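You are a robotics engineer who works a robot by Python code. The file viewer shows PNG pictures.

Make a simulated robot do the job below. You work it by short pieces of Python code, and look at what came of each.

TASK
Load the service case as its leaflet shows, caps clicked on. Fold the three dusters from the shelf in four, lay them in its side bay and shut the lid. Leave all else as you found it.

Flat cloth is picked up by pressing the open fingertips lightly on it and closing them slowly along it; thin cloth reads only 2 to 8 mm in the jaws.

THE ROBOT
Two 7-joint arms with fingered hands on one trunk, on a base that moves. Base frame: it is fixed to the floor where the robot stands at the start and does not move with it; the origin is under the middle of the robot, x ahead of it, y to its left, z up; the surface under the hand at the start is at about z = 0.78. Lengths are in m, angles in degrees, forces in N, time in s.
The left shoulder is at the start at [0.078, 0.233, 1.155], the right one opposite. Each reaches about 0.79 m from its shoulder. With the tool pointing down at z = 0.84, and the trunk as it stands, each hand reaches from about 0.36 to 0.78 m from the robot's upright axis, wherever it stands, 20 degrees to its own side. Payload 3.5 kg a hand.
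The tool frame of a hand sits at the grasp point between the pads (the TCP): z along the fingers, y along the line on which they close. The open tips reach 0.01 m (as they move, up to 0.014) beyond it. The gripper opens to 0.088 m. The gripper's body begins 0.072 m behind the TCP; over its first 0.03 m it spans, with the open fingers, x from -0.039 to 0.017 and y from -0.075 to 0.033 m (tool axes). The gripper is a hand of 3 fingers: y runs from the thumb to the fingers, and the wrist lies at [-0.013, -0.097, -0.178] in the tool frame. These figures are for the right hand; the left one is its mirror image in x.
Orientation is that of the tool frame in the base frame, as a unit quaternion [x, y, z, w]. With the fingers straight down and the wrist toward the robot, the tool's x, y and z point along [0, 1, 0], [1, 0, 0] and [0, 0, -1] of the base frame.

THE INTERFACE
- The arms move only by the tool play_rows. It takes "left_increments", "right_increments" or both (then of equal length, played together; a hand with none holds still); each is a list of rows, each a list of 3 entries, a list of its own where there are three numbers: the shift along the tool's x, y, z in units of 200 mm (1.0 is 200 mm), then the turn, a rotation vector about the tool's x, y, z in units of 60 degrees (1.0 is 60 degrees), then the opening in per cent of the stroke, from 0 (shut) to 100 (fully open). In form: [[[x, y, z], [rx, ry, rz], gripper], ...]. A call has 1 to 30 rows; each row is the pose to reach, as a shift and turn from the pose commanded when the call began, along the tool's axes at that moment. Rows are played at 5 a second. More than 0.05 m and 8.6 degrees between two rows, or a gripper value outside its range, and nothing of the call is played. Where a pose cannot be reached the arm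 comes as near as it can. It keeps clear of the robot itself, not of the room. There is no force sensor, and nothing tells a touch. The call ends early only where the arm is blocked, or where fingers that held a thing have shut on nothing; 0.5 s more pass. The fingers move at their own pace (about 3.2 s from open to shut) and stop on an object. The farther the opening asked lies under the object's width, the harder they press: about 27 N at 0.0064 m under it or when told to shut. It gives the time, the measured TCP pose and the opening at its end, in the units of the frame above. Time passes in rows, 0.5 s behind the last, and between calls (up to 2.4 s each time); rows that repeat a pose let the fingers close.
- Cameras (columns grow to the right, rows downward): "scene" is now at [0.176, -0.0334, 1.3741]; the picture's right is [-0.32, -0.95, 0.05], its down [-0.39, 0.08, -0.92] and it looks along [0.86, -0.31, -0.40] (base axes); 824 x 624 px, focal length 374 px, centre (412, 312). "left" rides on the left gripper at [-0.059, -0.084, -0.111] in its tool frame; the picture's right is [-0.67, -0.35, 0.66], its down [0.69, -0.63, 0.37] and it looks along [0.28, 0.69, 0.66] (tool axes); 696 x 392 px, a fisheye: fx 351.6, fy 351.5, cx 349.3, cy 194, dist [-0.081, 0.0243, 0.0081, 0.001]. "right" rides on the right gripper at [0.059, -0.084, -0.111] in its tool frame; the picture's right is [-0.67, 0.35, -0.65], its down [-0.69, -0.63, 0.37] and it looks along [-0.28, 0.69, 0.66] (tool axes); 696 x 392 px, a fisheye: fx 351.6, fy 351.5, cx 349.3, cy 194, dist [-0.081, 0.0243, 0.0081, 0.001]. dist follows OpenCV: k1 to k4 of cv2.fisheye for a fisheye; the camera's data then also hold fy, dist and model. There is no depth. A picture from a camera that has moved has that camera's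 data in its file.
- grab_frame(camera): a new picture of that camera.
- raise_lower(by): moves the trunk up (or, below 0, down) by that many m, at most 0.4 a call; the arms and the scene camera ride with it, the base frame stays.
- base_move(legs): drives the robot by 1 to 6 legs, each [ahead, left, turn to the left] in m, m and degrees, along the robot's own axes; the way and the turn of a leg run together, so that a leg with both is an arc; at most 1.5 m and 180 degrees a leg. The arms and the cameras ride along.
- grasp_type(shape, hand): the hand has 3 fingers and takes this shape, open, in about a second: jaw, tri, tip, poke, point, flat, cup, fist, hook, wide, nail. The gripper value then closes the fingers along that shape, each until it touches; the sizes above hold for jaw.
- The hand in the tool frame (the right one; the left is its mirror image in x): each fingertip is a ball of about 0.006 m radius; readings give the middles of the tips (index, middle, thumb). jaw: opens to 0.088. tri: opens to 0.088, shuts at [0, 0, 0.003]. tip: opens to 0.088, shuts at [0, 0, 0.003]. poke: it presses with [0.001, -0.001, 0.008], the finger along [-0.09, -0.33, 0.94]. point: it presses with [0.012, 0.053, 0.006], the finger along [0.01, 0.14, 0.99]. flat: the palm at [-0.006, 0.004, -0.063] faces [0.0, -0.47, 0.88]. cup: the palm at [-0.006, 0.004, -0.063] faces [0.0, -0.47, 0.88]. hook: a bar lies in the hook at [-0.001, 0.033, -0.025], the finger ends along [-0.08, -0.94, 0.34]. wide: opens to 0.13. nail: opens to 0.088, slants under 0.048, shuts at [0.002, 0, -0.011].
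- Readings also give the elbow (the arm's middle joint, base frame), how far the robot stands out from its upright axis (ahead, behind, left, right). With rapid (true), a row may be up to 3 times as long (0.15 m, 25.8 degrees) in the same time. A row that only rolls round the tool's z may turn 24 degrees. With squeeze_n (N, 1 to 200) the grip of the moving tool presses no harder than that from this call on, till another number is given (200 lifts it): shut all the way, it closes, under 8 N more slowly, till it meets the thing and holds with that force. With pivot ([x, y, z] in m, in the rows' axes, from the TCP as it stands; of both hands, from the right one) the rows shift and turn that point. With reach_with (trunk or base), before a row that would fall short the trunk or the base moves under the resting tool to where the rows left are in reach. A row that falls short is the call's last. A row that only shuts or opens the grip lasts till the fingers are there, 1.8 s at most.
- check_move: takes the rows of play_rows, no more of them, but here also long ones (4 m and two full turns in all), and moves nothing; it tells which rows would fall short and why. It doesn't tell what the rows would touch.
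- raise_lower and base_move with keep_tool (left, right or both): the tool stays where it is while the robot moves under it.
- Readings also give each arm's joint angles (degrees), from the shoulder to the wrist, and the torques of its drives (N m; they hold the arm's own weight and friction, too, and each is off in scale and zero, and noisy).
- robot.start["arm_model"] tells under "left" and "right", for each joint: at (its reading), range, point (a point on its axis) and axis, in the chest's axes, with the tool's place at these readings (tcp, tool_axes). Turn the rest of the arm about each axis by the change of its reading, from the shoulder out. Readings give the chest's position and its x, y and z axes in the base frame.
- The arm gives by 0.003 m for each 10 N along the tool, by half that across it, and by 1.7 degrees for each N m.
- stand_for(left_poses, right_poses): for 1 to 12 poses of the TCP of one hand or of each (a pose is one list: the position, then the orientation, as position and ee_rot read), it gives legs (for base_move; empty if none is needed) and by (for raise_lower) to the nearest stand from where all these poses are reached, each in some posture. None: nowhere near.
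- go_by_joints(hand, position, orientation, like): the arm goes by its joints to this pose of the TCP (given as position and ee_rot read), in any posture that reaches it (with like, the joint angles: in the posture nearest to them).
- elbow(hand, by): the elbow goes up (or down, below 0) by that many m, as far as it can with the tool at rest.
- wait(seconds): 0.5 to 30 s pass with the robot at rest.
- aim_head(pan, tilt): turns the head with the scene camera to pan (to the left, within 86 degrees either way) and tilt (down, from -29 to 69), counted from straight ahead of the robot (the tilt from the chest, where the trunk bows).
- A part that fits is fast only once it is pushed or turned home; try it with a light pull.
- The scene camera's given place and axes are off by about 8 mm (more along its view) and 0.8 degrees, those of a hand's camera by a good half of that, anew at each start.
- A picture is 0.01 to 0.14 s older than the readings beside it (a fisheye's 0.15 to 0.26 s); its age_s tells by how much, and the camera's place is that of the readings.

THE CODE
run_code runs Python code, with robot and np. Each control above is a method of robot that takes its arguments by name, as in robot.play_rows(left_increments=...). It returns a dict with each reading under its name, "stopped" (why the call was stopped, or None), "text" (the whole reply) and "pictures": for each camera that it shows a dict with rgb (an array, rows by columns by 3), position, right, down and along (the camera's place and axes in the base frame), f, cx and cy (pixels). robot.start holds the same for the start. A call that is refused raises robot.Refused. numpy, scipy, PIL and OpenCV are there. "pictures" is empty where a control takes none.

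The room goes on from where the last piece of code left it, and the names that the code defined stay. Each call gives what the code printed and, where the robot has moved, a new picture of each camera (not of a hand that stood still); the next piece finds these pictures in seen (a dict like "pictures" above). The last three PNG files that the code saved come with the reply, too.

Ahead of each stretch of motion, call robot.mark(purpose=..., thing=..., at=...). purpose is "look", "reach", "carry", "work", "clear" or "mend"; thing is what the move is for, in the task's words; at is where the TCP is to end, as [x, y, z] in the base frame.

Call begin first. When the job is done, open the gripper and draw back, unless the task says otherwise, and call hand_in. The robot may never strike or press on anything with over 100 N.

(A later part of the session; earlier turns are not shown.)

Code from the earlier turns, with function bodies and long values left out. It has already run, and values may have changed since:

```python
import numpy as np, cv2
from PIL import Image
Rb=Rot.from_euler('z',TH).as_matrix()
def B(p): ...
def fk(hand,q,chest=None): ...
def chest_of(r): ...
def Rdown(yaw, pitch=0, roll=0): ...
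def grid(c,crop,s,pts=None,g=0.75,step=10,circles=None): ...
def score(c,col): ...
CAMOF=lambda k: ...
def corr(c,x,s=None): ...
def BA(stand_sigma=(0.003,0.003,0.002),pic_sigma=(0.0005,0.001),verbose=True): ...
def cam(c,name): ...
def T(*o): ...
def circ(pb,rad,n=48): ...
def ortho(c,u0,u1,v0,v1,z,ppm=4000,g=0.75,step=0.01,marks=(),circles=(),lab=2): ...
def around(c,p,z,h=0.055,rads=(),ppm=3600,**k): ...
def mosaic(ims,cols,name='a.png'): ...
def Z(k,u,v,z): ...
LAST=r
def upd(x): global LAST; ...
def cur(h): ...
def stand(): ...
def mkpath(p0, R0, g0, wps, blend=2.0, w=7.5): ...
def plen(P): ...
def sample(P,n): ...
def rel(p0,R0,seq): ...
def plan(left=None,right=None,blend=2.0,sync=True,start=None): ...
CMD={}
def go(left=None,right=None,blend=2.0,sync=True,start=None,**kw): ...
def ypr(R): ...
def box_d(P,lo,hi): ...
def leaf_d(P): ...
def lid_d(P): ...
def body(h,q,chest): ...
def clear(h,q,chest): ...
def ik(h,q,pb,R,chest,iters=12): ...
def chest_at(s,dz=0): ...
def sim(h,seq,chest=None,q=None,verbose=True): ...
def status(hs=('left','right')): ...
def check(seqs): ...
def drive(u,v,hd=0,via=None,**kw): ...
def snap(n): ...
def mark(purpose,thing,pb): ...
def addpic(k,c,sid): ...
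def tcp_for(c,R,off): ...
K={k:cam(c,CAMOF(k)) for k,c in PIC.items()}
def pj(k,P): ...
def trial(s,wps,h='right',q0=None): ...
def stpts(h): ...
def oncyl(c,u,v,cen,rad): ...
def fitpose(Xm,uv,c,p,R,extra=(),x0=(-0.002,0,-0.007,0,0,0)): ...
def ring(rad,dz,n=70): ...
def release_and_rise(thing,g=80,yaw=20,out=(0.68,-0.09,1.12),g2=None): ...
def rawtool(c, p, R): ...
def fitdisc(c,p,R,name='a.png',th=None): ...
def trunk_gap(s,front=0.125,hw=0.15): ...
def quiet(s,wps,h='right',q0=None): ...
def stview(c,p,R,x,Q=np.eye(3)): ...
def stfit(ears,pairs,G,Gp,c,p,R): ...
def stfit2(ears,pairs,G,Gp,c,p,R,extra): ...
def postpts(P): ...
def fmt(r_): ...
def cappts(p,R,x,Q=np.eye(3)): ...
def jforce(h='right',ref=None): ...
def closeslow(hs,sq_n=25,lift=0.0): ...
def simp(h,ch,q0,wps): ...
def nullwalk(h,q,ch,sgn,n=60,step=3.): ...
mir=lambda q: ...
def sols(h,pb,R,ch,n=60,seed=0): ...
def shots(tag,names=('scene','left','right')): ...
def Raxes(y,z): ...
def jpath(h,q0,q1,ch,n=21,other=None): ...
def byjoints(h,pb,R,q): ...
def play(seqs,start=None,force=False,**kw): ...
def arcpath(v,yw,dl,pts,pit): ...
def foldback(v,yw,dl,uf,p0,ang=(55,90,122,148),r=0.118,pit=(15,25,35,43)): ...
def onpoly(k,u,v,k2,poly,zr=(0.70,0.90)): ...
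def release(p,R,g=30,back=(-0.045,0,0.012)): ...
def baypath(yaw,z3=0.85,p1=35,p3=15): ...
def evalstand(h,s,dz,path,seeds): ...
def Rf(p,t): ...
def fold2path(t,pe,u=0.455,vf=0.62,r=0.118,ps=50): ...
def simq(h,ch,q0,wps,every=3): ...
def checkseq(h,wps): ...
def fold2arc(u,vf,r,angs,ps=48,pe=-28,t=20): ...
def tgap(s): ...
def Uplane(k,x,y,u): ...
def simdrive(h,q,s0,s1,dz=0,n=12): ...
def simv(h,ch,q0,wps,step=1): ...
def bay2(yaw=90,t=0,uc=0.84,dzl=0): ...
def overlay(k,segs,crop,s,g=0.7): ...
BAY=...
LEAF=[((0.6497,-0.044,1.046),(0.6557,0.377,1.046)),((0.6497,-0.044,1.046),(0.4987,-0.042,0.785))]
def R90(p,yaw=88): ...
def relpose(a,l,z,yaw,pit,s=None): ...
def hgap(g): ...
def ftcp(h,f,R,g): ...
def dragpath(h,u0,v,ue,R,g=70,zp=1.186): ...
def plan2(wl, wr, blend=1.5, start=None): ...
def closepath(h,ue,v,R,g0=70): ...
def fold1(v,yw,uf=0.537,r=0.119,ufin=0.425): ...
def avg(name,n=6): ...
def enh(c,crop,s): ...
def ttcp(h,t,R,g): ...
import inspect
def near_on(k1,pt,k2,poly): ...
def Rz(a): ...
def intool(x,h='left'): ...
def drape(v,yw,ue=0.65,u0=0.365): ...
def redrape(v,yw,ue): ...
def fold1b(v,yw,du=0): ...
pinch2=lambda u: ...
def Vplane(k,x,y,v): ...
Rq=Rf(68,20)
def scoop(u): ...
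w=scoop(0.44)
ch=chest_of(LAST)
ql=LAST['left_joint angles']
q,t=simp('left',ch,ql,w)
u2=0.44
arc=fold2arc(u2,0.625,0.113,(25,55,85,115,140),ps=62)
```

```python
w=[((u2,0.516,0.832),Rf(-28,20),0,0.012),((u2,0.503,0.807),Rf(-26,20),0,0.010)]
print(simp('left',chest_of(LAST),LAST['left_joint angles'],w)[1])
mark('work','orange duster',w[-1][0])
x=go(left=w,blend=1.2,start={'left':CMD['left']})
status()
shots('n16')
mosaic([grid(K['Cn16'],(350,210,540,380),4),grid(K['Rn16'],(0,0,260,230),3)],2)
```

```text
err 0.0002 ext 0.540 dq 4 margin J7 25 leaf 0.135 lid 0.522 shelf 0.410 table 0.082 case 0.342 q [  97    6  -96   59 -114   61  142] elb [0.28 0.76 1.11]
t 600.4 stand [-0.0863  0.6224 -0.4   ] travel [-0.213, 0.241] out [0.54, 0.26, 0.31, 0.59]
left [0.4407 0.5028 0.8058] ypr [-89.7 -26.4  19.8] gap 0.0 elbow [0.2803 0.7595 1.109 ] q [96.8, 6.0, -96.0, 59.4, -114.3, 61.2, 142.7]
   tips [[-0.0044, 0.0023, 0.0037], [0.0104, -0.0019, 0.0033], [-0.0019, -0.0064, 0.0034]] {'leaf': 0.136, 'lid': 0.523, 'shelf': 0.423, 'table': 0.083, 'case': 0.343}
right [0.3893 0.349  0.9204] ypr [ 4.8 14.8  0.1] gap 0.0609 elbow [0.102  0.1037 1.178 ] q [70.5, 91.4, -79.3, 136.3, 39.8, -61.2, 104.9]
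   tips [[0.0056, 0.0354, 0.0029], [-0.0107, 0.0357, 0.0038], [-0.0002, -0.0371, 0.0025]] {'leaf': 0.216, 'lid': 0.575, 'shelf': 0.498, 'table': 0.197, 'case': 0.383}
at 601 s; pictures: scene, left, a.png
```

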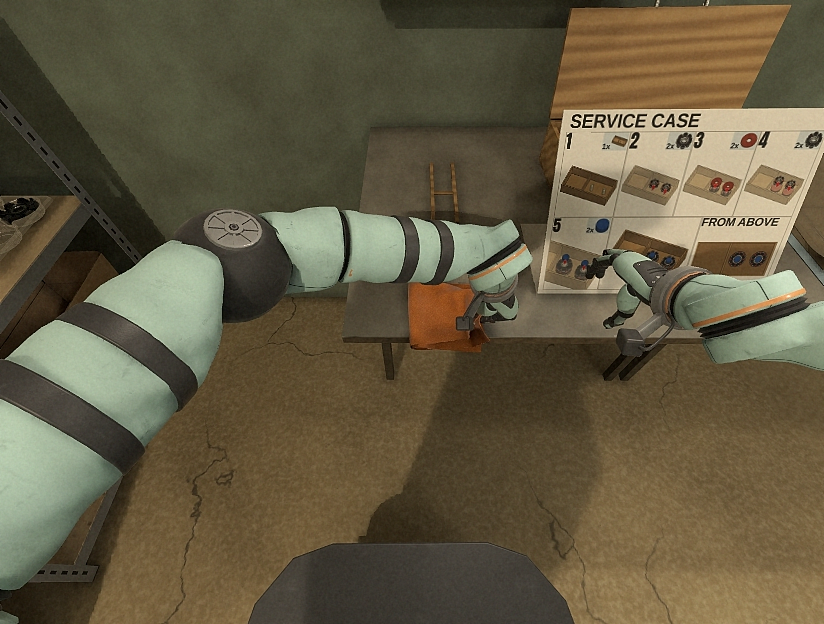

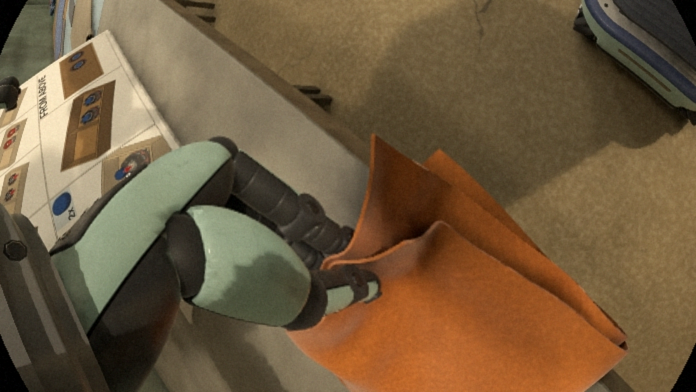

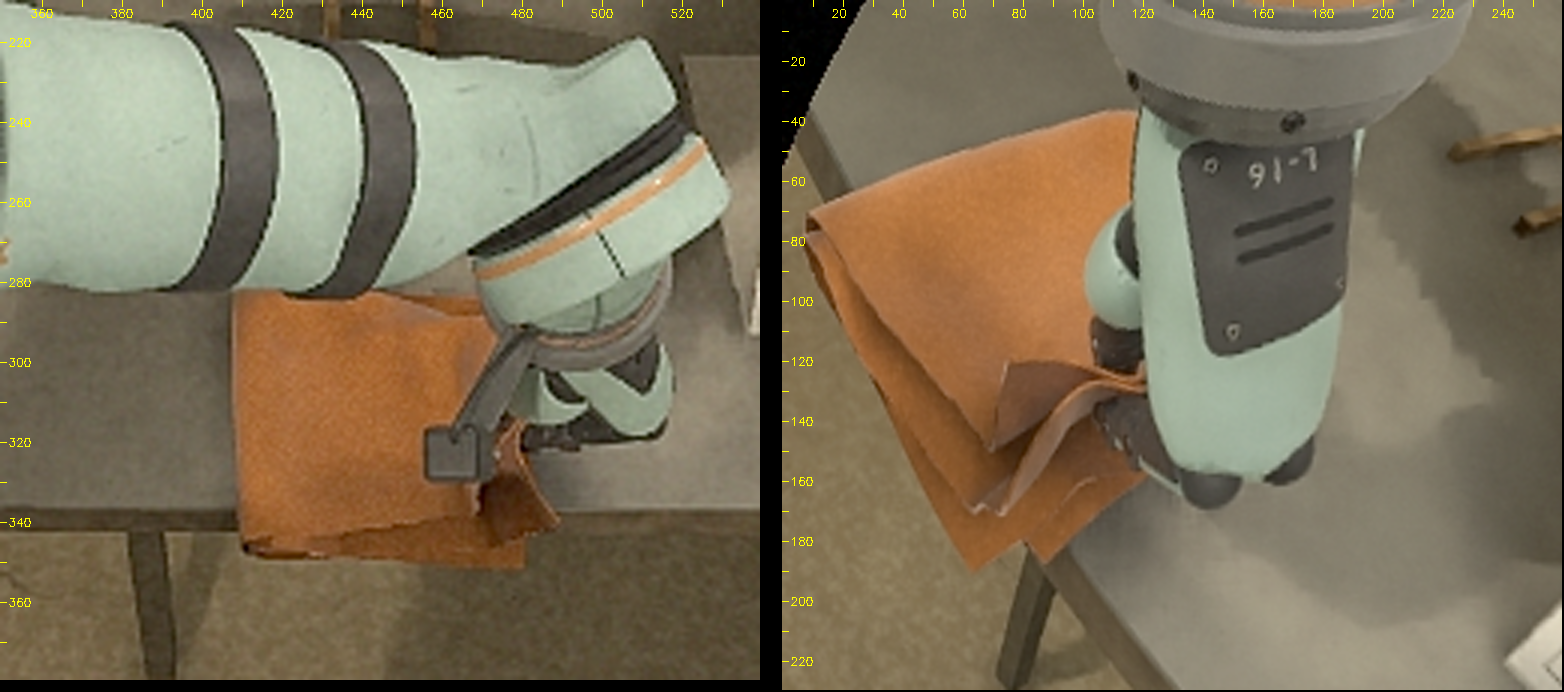

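```python
w=[((u2,0.499,0.806),Rf(-18,19),14,0.01,2),((0.437,0.490,0.806),Rf(-4,16),30,0.01,3),((0.420,0.463,0.806),Rf(0,15),32,0.008),((0.418,0.470,0.85),Rf(0,15),34,0.014),((0.42,0.52,0.89),Rf(5,15),36,0.02)]
print(simp('left',chest_of(LAST),LAST['left_joint angles'],w)[1]);checkseq('left',w)
mark('clear','orange duster',w[-1][0])
x=go(left=w,blend=1.0,start={'left':CMD['left']})
status()
shots('n17')
mosaic([grid(K['Cn17'],(350,210,540,380),4),grid(K['Rn17'],(0,0,260,230),3)],2)
```

```text
err 0.0002 ext 0.537 dq 4 margin J7 18 leaf 0.136 lid 0.523 shelf 0.412 table 0.081 case 0.343 q [  87   31  -79   89 -112   43  153] elb [0.29 0.9  1.1 ]
every row is in reach
t 604.3 stand [-0.0863  0.6224 -0.4   ] travel [-0.213, 0.241] out [0.53, 0.26, 0.34, 0.59]
left [0.4206 0.5197 0.8889] ypr [-89.7   4.9  15.1] gap 0.0315 elbow [0.2906 0.9    1.105 ] q [87.3, 31.4, -79.4, 90.2, -113.8, 43.0, 154.7]
   tips [[-0.0051, 0.0221, 0.0032], [0.0087, 0.0211, 0.0028], [0.0003, -0.0227, 0.0024]] {'leaf': 0.219, 'lid': 0.569, 'shelf': 0.415, 'table': 0.164, 'case': 0.403}
right [0.3893 0.3491 0.9204] ypr [ 4.8 14.8  0.2] gap 0.0609 elbow [0.1009 0.1036 1.178 ] q [70.4, 91.5, -79.3, 136.2, 39.6, -60.9, 104.8]
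   tips [[0.0056, 0.0354, 0.0029], [-0.0107, 0.0357, 0.0038], [-0.0002, -0.0371, 0.0025]] {'leaf': 0.216, 'lid': 0.575, 'shelf': 0.498, 'table': 0.197, 'case': 0.383}
at 604 s; pictures: scene, left, a.png
```

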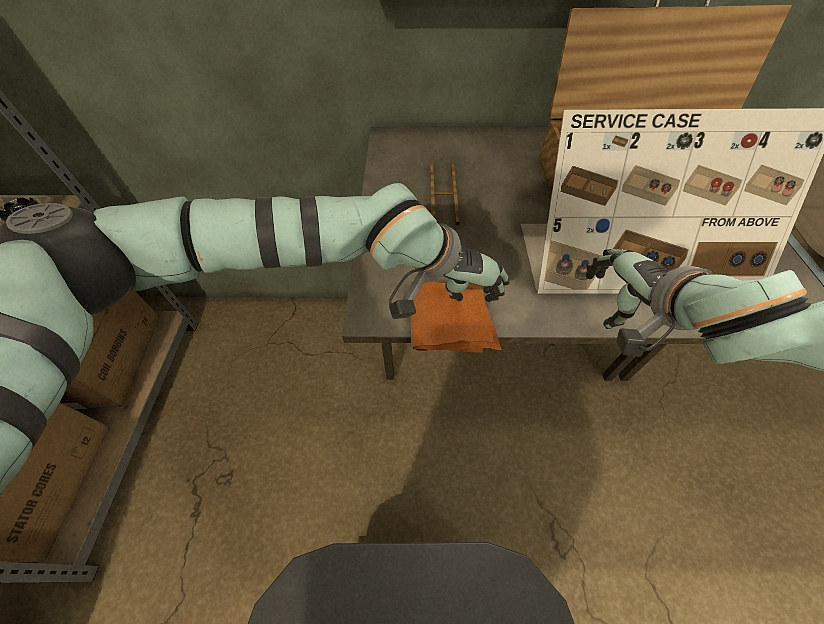

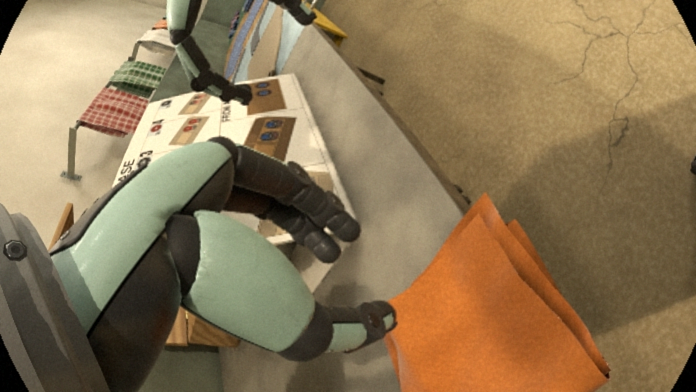

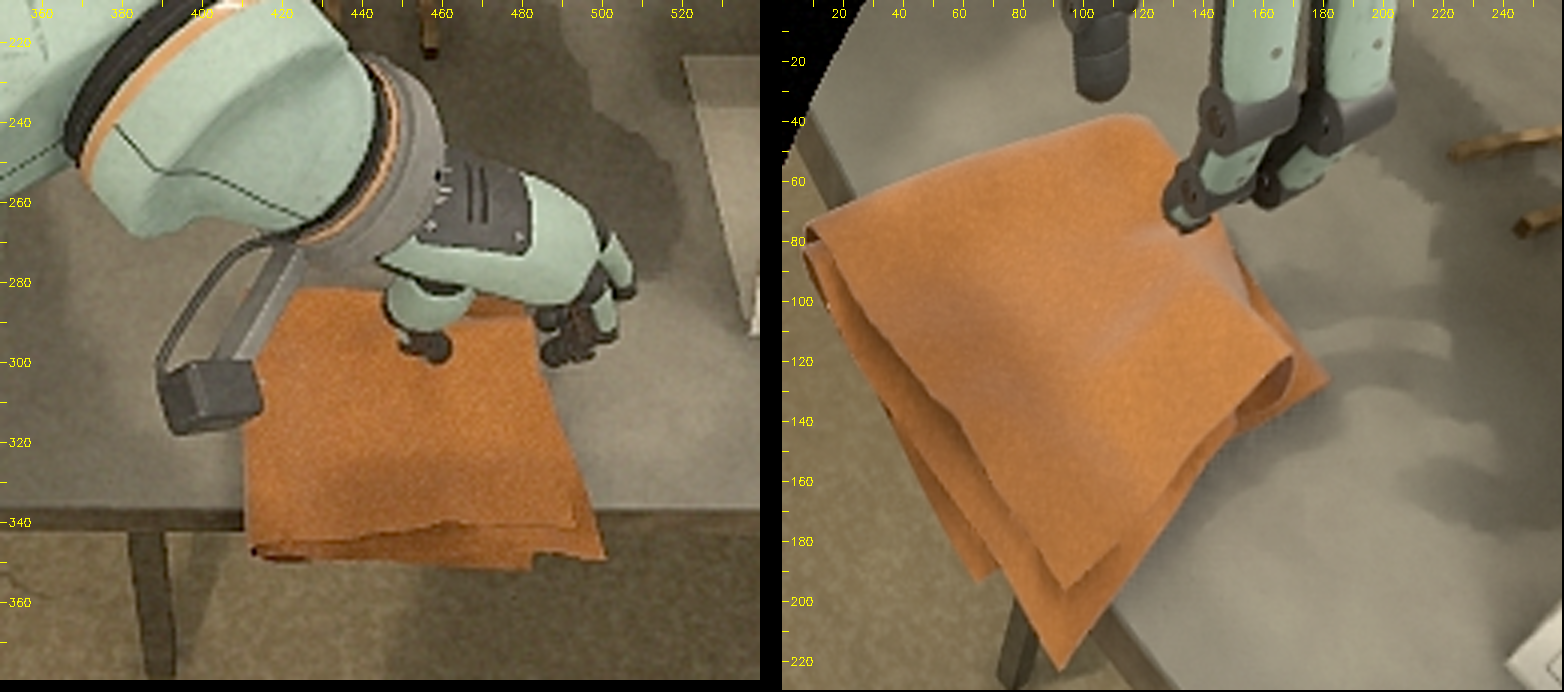

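```python
Image.fromarray(ortho(K['Cn17'],0.35,0.58,0.42,0.66,0.787,ppm=4000)).save('a.png')
print('layer3 corner',T(('Cn17',501,349),('Rn17',92,223)),T(('Cn17',501,349),('Ln17',486,192)))
print('layer4 corner',T(('Cn17',493,341),('Rn17',94,196)))
print('layer2 corner',T(('Cn17',482,352),('Rn17',65,193)))
print('layer1 corner (earlier)',T(('Cn16',485,342),('Rn16',87,187)))
print('far lower',Z('Rn17',182,126,0.783),'far upper',T(('Cn17',482,290),('Rn17',169,118)))
print('fold near',T(('Cn17',412,346),('Rn17',8,78)),'fold far',T(('Cn17',415,283),('Rn17',115,38)))
```

```text
layer3 corner (array([0.3915, 0.462 , 0.7749]), array([0.0011, 0.0011])) (array([0.3905, 0.4632, 0.7762]), array([0.0015, 0.0015]))
layer4 corner (array([0.4033, 0.4755, 0.7827]), array([0.0007, 0.0007]))
layer2 corner (array([0.388 , 0.4947, 0.7732]), array([0.0003, 0.0003]))
layer1 corner (earlier) (array([0.4063, 0.4872, 0.7758]), array([0.0002, 0.0002]))
far lower [0.5322 0.4868 0.783 ] far upper (array([0.4923, 0.4879, 0.8124]), array([0., 0.]))
fold near (array([0.3936, 0.6139, 0.7848]), array([0.0015, 0.0015])) fold far (array([0.514 , 0.6074, 0.8048]), array([0.0023, 0.0023]))
at 604 s; pictures: a.png
```

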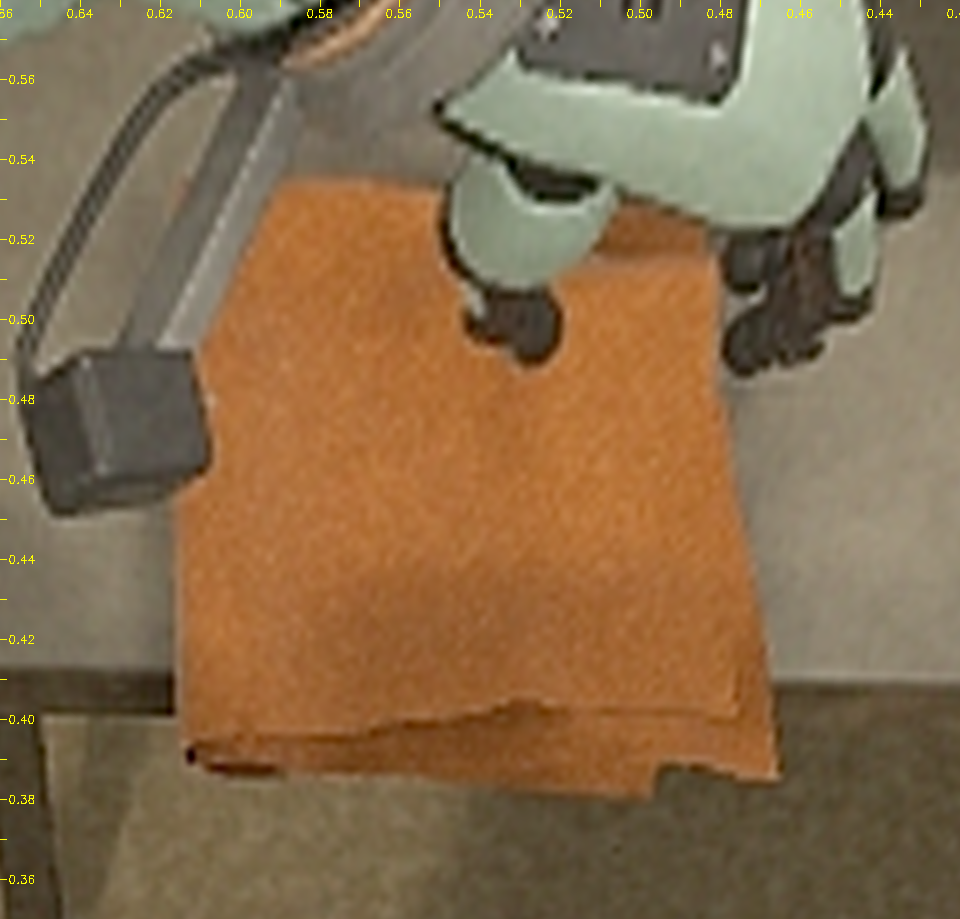

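```python
ch=chest_of(LAST);ql=LAST['left_joint angles'];qr=LAST['right_joint angles']
qt,e=ik('left',[27,48,-25,132,23,-79,76],(0.44,0.82,0.95),Rdown(-5,35),ch,30);print(np.round(qt),e)
P,mn=jpath('left',ql,qt,ch);print(np.round(P[::2],3),mn)
Rc=Rdown(6,70);v=0.550
wc=[((0.37,0.46,0.90),Rdown(6,40),92,0.022),((0.34,0.545,0.85),Rdown(6,62),92,0.02),((0.345,v,0.775),Rc,92,0.016)]
wg=[((0.432,v,0.771),Rc,92,0.014),((0.427,v,0.775),Rc,70,0.01,3.3),((0.412,v,0.780),Rc,50,0.01,3),((0.405,v,0.787),Rc,25,0.01,3.8),((0.403,v,0.794),Rc,0,0.01,3.8),(None,None,0,0.01,2)]
q,t=simp('right',ch,qr,wc);print(t)
q,t=simp('right',ch,q,wg);print(t)
q,t=simp('right',ch,q,[((0.42,0.545,0.86),Rdown(6,60),0,0.014),((0.44,0.53,0.93),Rdown(10,48),0,0.018),((0.42,0.20,0.94),Rdown(30,40),0,0.025)]);print(t)
print('near edges',T(('Cn17',450,350),('Rn17',38,143)),near_on('Cn17',(450,350),'Rn17',[(8,84),(30,128),(65,193)]),near_on('Cn17',(450,341),'Rn17',[(12,76),(35,110),(58,137),(72,168),(94,196)]))
```

```text
[ 27.  49. -24. 132.  24. -78.  76.] 9.512776571671101e-05
[[0.418 0.519 0.892]
 [0.387 0.491 0.921]
 [0.376 0.478 0.964]
 [0.383 0.485 1.01 ]
 [0.404 0.511 1.047]
 [0.432 0.553 1.069]
 [0.459 0.606 1.071]
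 [0.477 0.664 1.055]
 [0.481 0.721 1.026]
 [0.469 0.773 0.988]
 [0.44  0.82  0.95 ]] {'leaf': 0.219, 'lid': 0.569, 'shelf': 0.415, 'table': 0.164, 'case': 0.403}
err 0.0001 ext 0.443 dq 8 margin J4 3 leaf 0.217 lid 0.577 shelf 0.501 table 0.117 case 0.385 q [  39   30  -94   94  -40 -114  154] elb [0.14 0.27 0.9 ]
err 0.0002 ext 0.483 dq 2 margin J7 13 leaf 0.190 lid 0.621 shelf 0.604 table 0.032 case 0.432 q [  46   31  -91   91  -36 -108  154] elb [0.17 0.28 0.92]
err 0.2489 ext 0.447 dq 14 margin J7 0 leaf 0.189 lid 0.551 shelf 0.482 table 0.061 case 0.358 q [  66  104  -94  103 -111  -37  172] elb [0.04 0.09 1.2 ]
near edges (array([0.3948, 0.5485, 0.7689]), array([0.0006, 0.0006])) (np.float64(0.0), array([0.3887, 0.5499, 0.7809]), array([ 33.5, 134.5])) (np.float64(0.0), array([0.4117, 0.5476, 0.7721]), array([ 54.55, 132.95]))
at 604 s; pictures: none, as the robot has not moved
```

```python
mark('clear','orange duster',(0.44,0.82,0.95))
x=byjoints('left',(0.44,0.82,0.95),Rdown(-5,35),qt)
Rc=Rdown(6,62);v=0.552
wc=[((0.37,0.46,0.89),Rdown(6,38),85,0.022),((0.345,0.545,0.84),Rdown(6,56),80,0.02),((0.365,v,0.778),Rc,74,0.016)]
print(simp('right',chest_of(LAST),LAST['right_joint angles'],wc)[1])
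mark('reach','folded orange duster',(0.365,v,0.778))
x=go(right=wc,blend=2)
status()
shots('n18')
mosaic([ortho(K['Cn18'],0.35,0.58,0.42,0.66,0.787,ppm=3000),grid(K['Rn18'],(170,110,480,392),3,g=0.6)],2)
```

```text
err 0.0001 ext 0.424 dq 7 margin J4 3 leaf 0.217 lid 0.577 shelf 0.500 table 0.096 case 0.385 q [  43   33  -93   99  -32 -109  149] elb [0.15 0.27 0.91]
t 610.9 stand [-0.0863  0.6224 -0.4   ] travel [-0.213, 0.241] out [0.56, 0.26, 0.54, 0.42]
left [0.4398 0.8212 0.9497] ypr [-5.1 34.8 -0.3] gap 0.0317 elbow [0.1106 1.0905 0.984 ] q [32.2, 57.8, -32.1, 132.7, 23.6, -78.1, 86.9]
   tips [[-0.0051, 0.0221, 0.0032], [0.0087, 0.0211, 0.0028], [0.0003, -0.0227, 0.0024]] {'leaf': 0.462, 'lid': 0.772, 'shelf': 0.484, 'table': 0.218, 'case': 0.641}
right [0.365  0.5518 0.7769] ypr [ 6.4 62.  -0.7] gap 0.066 elbow [0.1537 0.264  0.911 ] q [42.9, 32.8, -92.7, 100.0, -31.6, -109.1, 148.2]
   tips [[0.0055, 0.0393, 0.004], [-0.0094, 0.0384, 0.0022], [0.0005, -0.0395, 0.0026]] {'leaf': 0.243, 'lid': 0.679, 'shelf': 0.646, 'table': 0.098, 'case': 0.49}
at 611 s; pictures: scene, right, left, a.png
```

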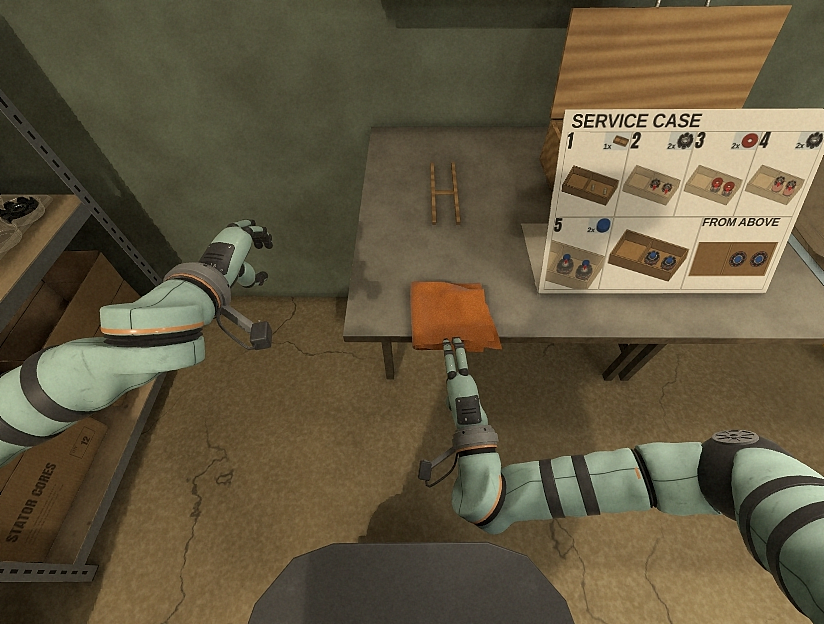

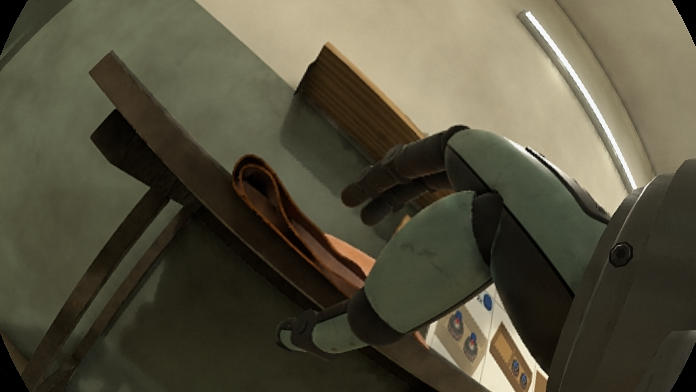

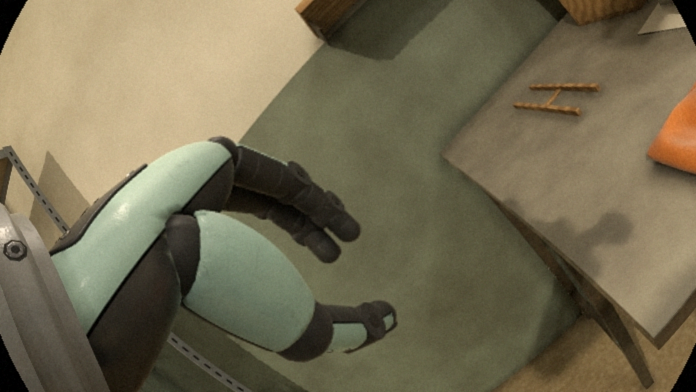

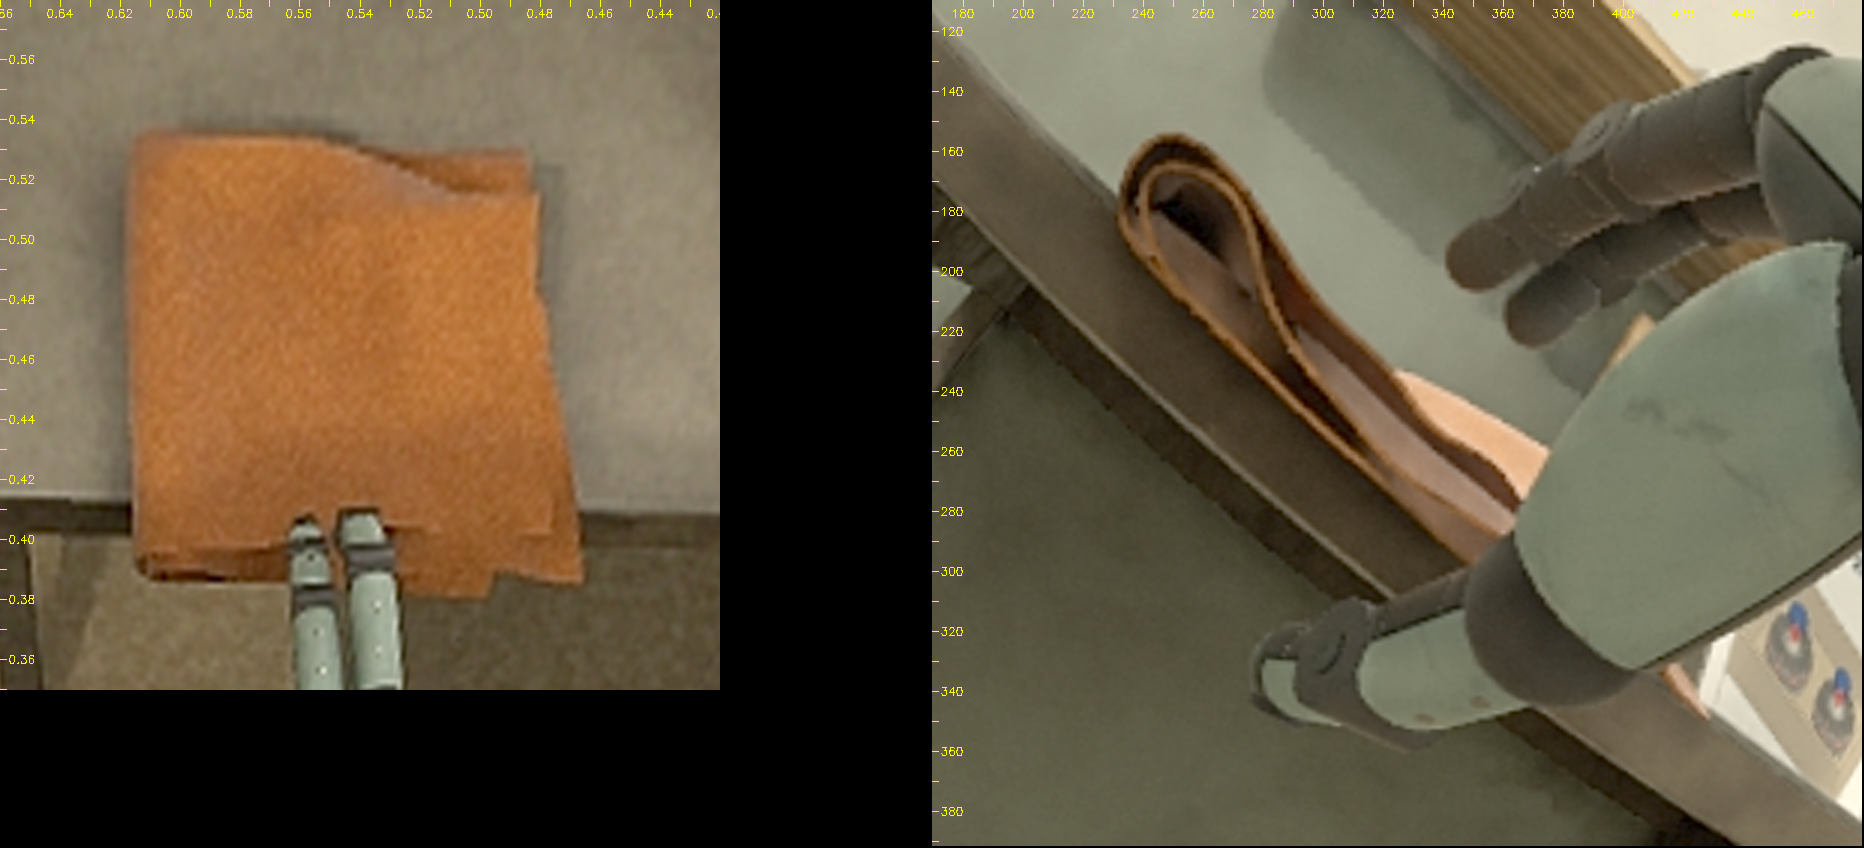

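```python
def cgrip(v,R=Rc):
    F=[((0.440,0.813),72,0.014,1),((0.428,0.792),44,0.008,4.2),((0.422,0.792),25,0.006,3),((0.4165,0.7925),10,0.006,2.4),((0.412,0.7975),0,0.006,2)]
    return [(ftcp('right',(u,v,z),R,g),R,g,s,n) for (u,z),g,s,n in F]+[(None,None,0,0.01,2)]
wg=cgrip(0.554)
for a in wg[:-1]: print(np.round(a[0],4),a[2],np.round(a[0]+(Rb.T@Rc)@[0,-hgap(a[2])-0.001,0.003],4))
mark('reach','folded orange duster',wg[-2][0])
x=go(right=wg,blend=0.6,start={'right':CMD['right']})
status()
shots('n19')
mosaic([ortho(K['Cn19'],0.35,0.58,0.42,0.66,0.787,ppm=3000),grid(K['Rn19'],(170,110,480,392),3,g=0.6)],2)
```

```text
[0.4196 0.5539 0.7811] 72 [0.4041 0.5522 0.7456]
[0.4133 0.5545 0.771 ] 44 [0.4036 0.5535 0.7463]
[0.4112 0.5549 0.7784] 25 [0.4054 0.5543 0.7611]
[0.4088 0.5552 0.7847] 10 [0.4061 0.5549 0.7733]
[0.4064 0.5554 0.7936] 0 [0.4057 0.5554 0.786 ]
t 615.1 stand [-0.0863  0.6224 -0.4   ] travel [-0.213, 0.241] out [0.56, 0.26, 0.54, 0.42]
left [0.4398 0.8212 0.9497] ypr [-5.1 34.8 -0.3] gap 0.0317 elbow [0.1106 1.0905 0.984 ] q [32.2, 57.8, -32.1, 132.7, 23.6, -78.1, 86.9]
   tips [[-0.0051, 0.0221, 0.0032], [0.0087, 0.0211, 0.0028], [0.0003, -0.0227, 0.0024]] {'leaf': 0.462, 'lid': 0.772, 'shelf': 0.484, 'table': 0.218, 'case': 0.641}
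right [0.4063 0.5554 0.7928] ypr [ 6.4 62.  -0.7] gap 0.0051 elbow [0.1782 0.2703 0.928 ] q [48.3, 33.0, -91.4, 98.0, -28.0, -105.3, 147.6]
   tips [[0.0051, 0.0087, 0.0028], [-0.0102, 0.0086, 0.003], [0.0012, -0.0054, 0.0012]] {'leaf': 0.214, 'lid': 0.64, 'shelf': 0.603, 'table': 0.062, 'case': 0.456}
at 615 s; pictures: scene, right, a.png
```

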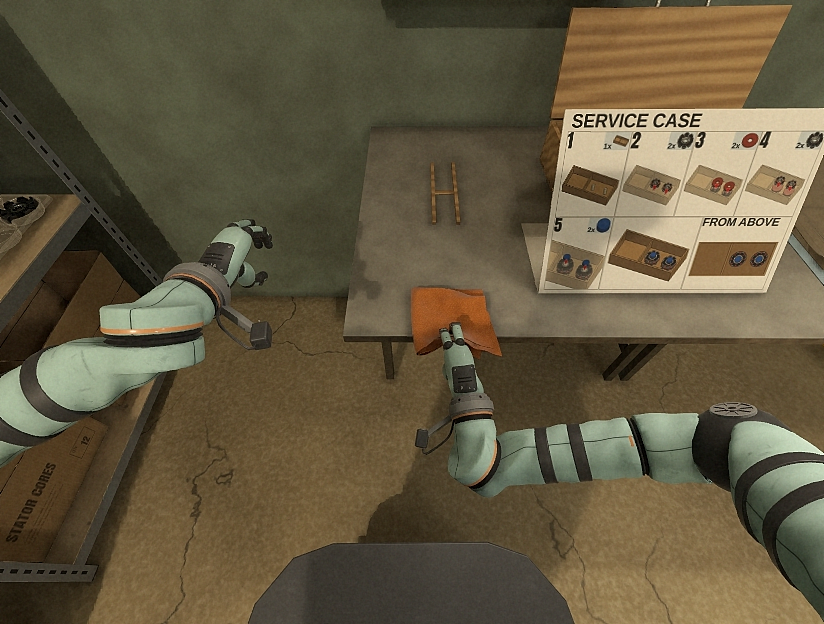

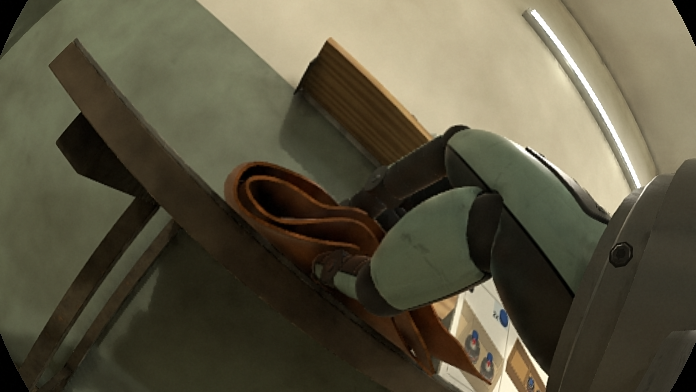

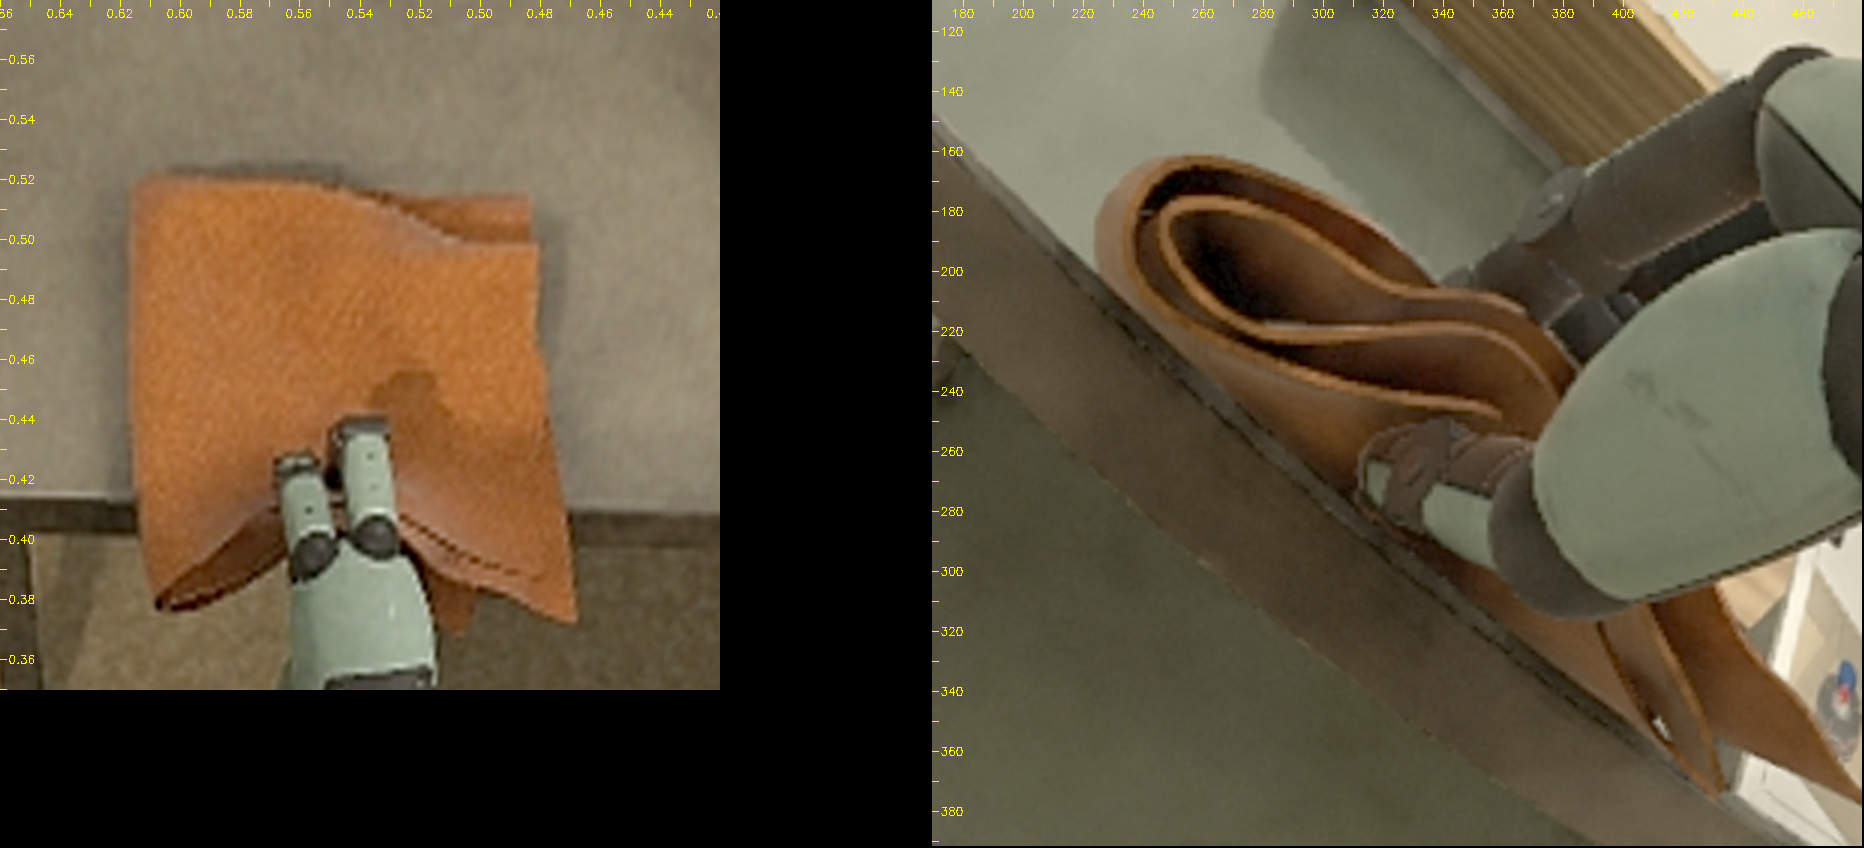

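```python
ch=chest_of(LAST);qr=LAST['right_joint angles']
cands={
 'a':[((0.42,0.55,0.86),Rdown(6,52),0,0.014),((0.44,0.53,0.94),Rdown(6,38),0,0.018),((0.42,0.20,0.95),Rdown(30,40),0,0.025)],
 'b':[((0.42,0.55,0.86),Rdown(6,50),0,0.014),((0.44,0.52,0.95),Rdown(6,30),0,0.018),((0.43,0.36,0.96),Rdown(12,28),0,0.025),((0.42,0.20,0.95),Rdown(30,36),0,0.025)],
 'c':[((0.42,0.55,0.86),Rdown(0,52),0,0.014),((0.44,0.52,0.95),Rdown(-5,38),0,0.018),((0.43,0.33,0.96),Rdown(-5,38),0,0.025),((0.42,0.20,0.95),Rdown(30,38),0,0.025)],
 'd':[((0.42,0.55,0.86),Rdown(6,50),0,0.014),((0.44,0.52,0.96),Rdown(6,25),0,0.018),((0.43,0.36,0.98),Rdown(25,20),0,0.025),((0.42,0.20,0.95),Rdown(30,36),0,0.025)],
}
for k,w in cands.items():
    q,t=simp('right',ch,qr,w);print(k,t);checkseq('right',w)
R90=lambda p:Rdown(88,p)
bay=[((0.835,0.135,1.015),R90(41),0,0.02),((0.842,0.20,0.98),R90(42),0,0.016),((0.842,0.21,0.91),R90(40),0,0.014),((0.842,0.21,0.888),R90(36),0,0.01),((0.842,0.19,0.868),R90(26),0,0.01)]
cb=chest_at((0.16,-0.08,55),0.08)
for k,w in cands.items():
    q,t=simp('right',ch,qr,w)
    print(k,np.round(B(fk('right',q,cb)[0]),3),simp('right',cb,q,bay)[1])
```

```text
a err 0.2653 ext 0.425 dq 21 margin J7 0 leaf 0.195 lid 0.552 shelf 0.476 table 0.063 case 0.360 q [  55  106  -81  104 -114  -35  172] elb [0.03 0.09 1.2 ]
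every row is in reach
b err 0.0002 ext 0.424 dq 39 margin J4 11 leaf 0.198 lid 0.549 shelf 0.461 table 0.063 case 0.361 q [ -1  71  10 100 -69  36 119] elb [-0.02  0.09  1.03]
every row is in reach
c err 0.2861 ext 0.425 dq 45 margin J7 0 leaf 0.203 lid 0.554 shelf 0.475 table 0.063 case 0.366 q [  42  106  -64  104 -120  -30  172] elb [0.03 0.09 1.2 ]
every row is in reach
d err 0.0002 ext 0.424 dq 18 margin J4 14 leaf 0.198 lid 0.544 shelf 0.442 table 0.063 case 0.358 q [ 14 101 -33 101  30  26  45] elb [0.02 0.08 1.18]
every row is in reach
a [0.819 0.098 1.042] err 0.3057 ext 0.531 dq 10 margin J7 0 leaf 0.076 lid 0.055 shelf 0.058 table 0.095 case -0.005 q [  87   63 -139   64  -92  -49  172] elb [ 0.7  -0.08  1.22]
b [0.795 0.097 1.03 ] err 0.0001 ext 0.542 dq 6 margin J4 45 leaf 0.035 lid 0.044 shelf 0.065 table 0.123 case 0.023 q [ 32  52 -17  59 -77  46  97] elb [ 0.65 -0.17  1.05]
c [0.82  0.099 1.044] err 0.3057 ext 0.530 dq 11 margin J7 0 leaf 0.076 lid 0.055 shelf 0.057 table 0.095 case -0.005 q [  87   63 -139   64  -92  -49  172] elb [ 0.7  -0.08  1.22]
d [0.795 0.097 1.03 ] err 0.0001 ext 0.540 dq 6 margin J4 44 leaf 0.056 lid 0.044 shelf 0.065 table 0.123 case 0.023 q [ 50  68 -68  60  -6  32  66] elb [ 0.69 -0.16  1.13]
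at 615 s; pictures: scene
```

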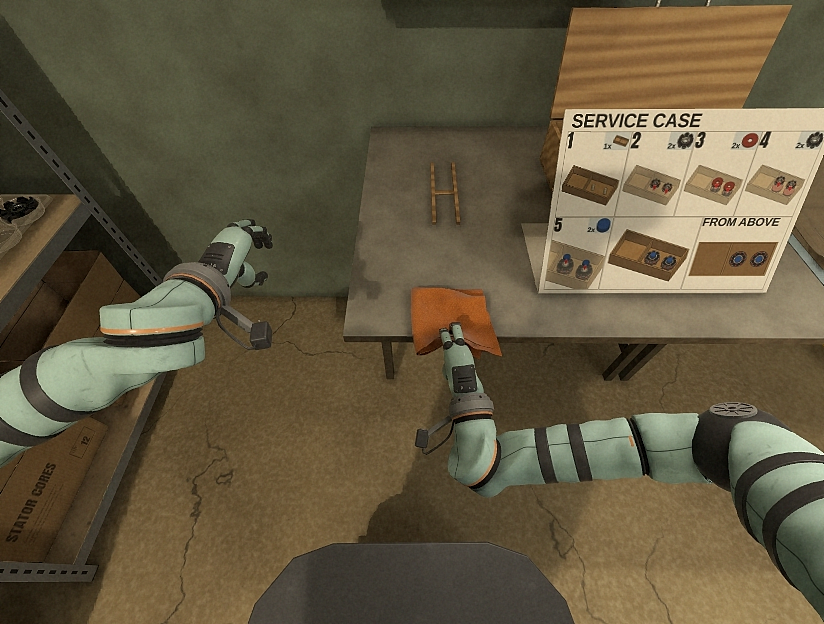

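```python
mark('carry','folded orange duster',(0.42,0.20,0.95))
x=go(right=cands['d'],blend=3,start={'right':CMD['right']})
status()
ql=LAST['left_joint angles'];qr=LAST['right_joint angles']
for h,q in (('left',ql),('right',qr)):
    print(h,simdrive(h,q,stand(),(-0.03,-0.08,8),0.08),simdrive(h,q,(-0.03,-0.08,8),(0.16,-0.08,55),0.08))
print(simp('right',cb,qr,bay)[1])
```

```text
t 621.4 stand [-0.0863  0.6224 -0.4   ] travel [-0.213, 0.241] out [0.56, 0.26, 0.54, 0.6]
left [0.4398 0.8199 0.9499] ypr [-5.2 34.8 -0.2] gap 0.0317 elbow [0.1106 1.0905 0.984 ] q [32.2, 57.7, -32.2, 132.6, 23.6, -78.0, 86.9]
   tips [[-0.0051, 0.0221, 0.0032], [0.0087, 0.0211, 0.0028], [0.0003, -0.0227, 0.0024]] {'leaf': 0.461, 'lid': 0.77, 'shelf': 0.483, 'table': 0.218, 'case': 0.64}
right [0.42   0.2002 0.9501] ypr [29.8 36.   0. ] gap 0.0044 elbow [0.0058 0.0799 1.162 ] q [3.0, 98.5, -18.7, 101.6, 20.4, 23.1, 54.4]
   tips [[0.0065, 0.0067, 0.0029], [-0.0091, 0.0073, 0.0022], [0.0014, -0.0062, 0.001]] {'leaf': 0.202, 'lid': 0.553, 'shelf': 0.477, 'table': 0.2, 'case': 0.364}
left ({'leaf': 0.219, 'lid': 0.55, 'shelf': 0.432, 'table': 0.277, 'case': 0.374, 'cloth-leaf': 0.101, 'trunk': 0.286}, array([0.459, 0.192, 1.032])) ({'leaf': 0.219, 'lid': 0.55, 'shelf': 0.432, 'table': 0.277, 'case': 0.374, 'cloth-leaf': 0.101, 'trunk': 0.049}, array([0.294, 0.463, 1.032]))
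right ({'leaf': 0.213, 'lid': 0.513, 'shelf': 0.446, 'table': 0.268, 'case': 0.352, 'cloth-leaf': 0.108, 'trunk': 0.286}, array([ 0.53 , -0.424,  1.033])) ({'leaf': 0.05, 'lid': 0.141, 'shelf': 0.072, 'table': 0.268, 'case': 0.168, 'cloth-leaf': 0.119, 'trunk': 0.049}, array([0.794, 0.095, 1.033]))
err 0.0001 ext 0.540 dq 7 margin J4 44 leaf 0.054 lid 0.044 shelf 0.064 table 0.123 case 0.023 q [ 48  67 -63  60 -14  32  71] elb [ 0.69 -0.17  1.12]
at 622 s; pictures: scene, right
```

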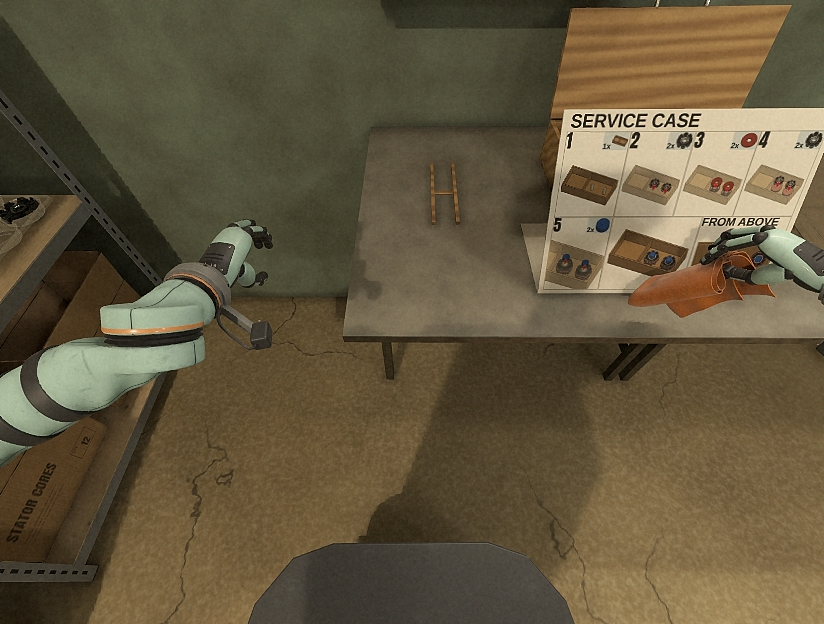

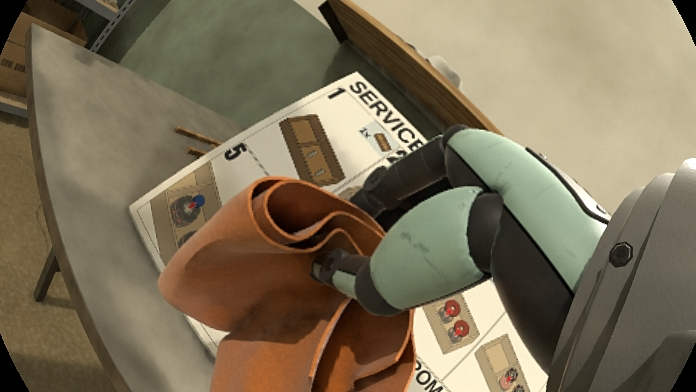

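```python
mark('carry','folded orange duster',(0.795,0.097,1.03))
upd(robot.raise_lower(by=0.08))
x=drive(0.16,-0.08,55,via=[(-0.03,-0.08,8)]);print(x.get('stopped'))
upd(robot.aim_head(pan=-35,tilt=35))
for h in ('left','right'): CMD[h]=cur(h)
status()
shots('n20')
Image.fromarray(overlay('Rn20',BAY+LEAF,(0,0,696,392),2)).save('a.png')
```

```text
None
t 631.5 stand [ 0.1626 -0.0701 55.5   ] travel [-0.292, 0.162] out [0.56, 0.26, 0.45, 0.6]
left [0.2965 0.4767 1.03  ] ypr [50.4 35.   0.1] gap 0.0317 elbow [-0.0636  0.2683  0.971 ] q [20.0, 30.7, -14.3, 125.9, 24.5, -75.8, 54.2]
   tips [[-0.0051, 0.0221, 0.0032], [0.0087, 0.0211, 0.0028], [0.0003, -0.0227, 0.0024]] {'leaf': 0.335, 'lid': 0.683, 'shelf': 0.573, 'table': 0.305, 'case': 0.495}
right [0.7952 0.1089 1.0306] ypr [85.5 35.8 -0.2] gap 0.0044 elbow [ 0.6572 -0.3037  1.232 ] q [19.1, 94.9, -37.0, 97.8, 11.8, 22.1, 62.3]
   tips [[0.0065, 0.0067, 0.0029], [-0.0091, 0.0073, 0.0022], [0.0018, -0.0056, 0.001]] {'leaf': 0.053, 'lid': 0.142, 'shelf': 0.066, 'table': 0.268, 'case': 0.169}
at 631 s; pictures: scene, right, left, a.png
```

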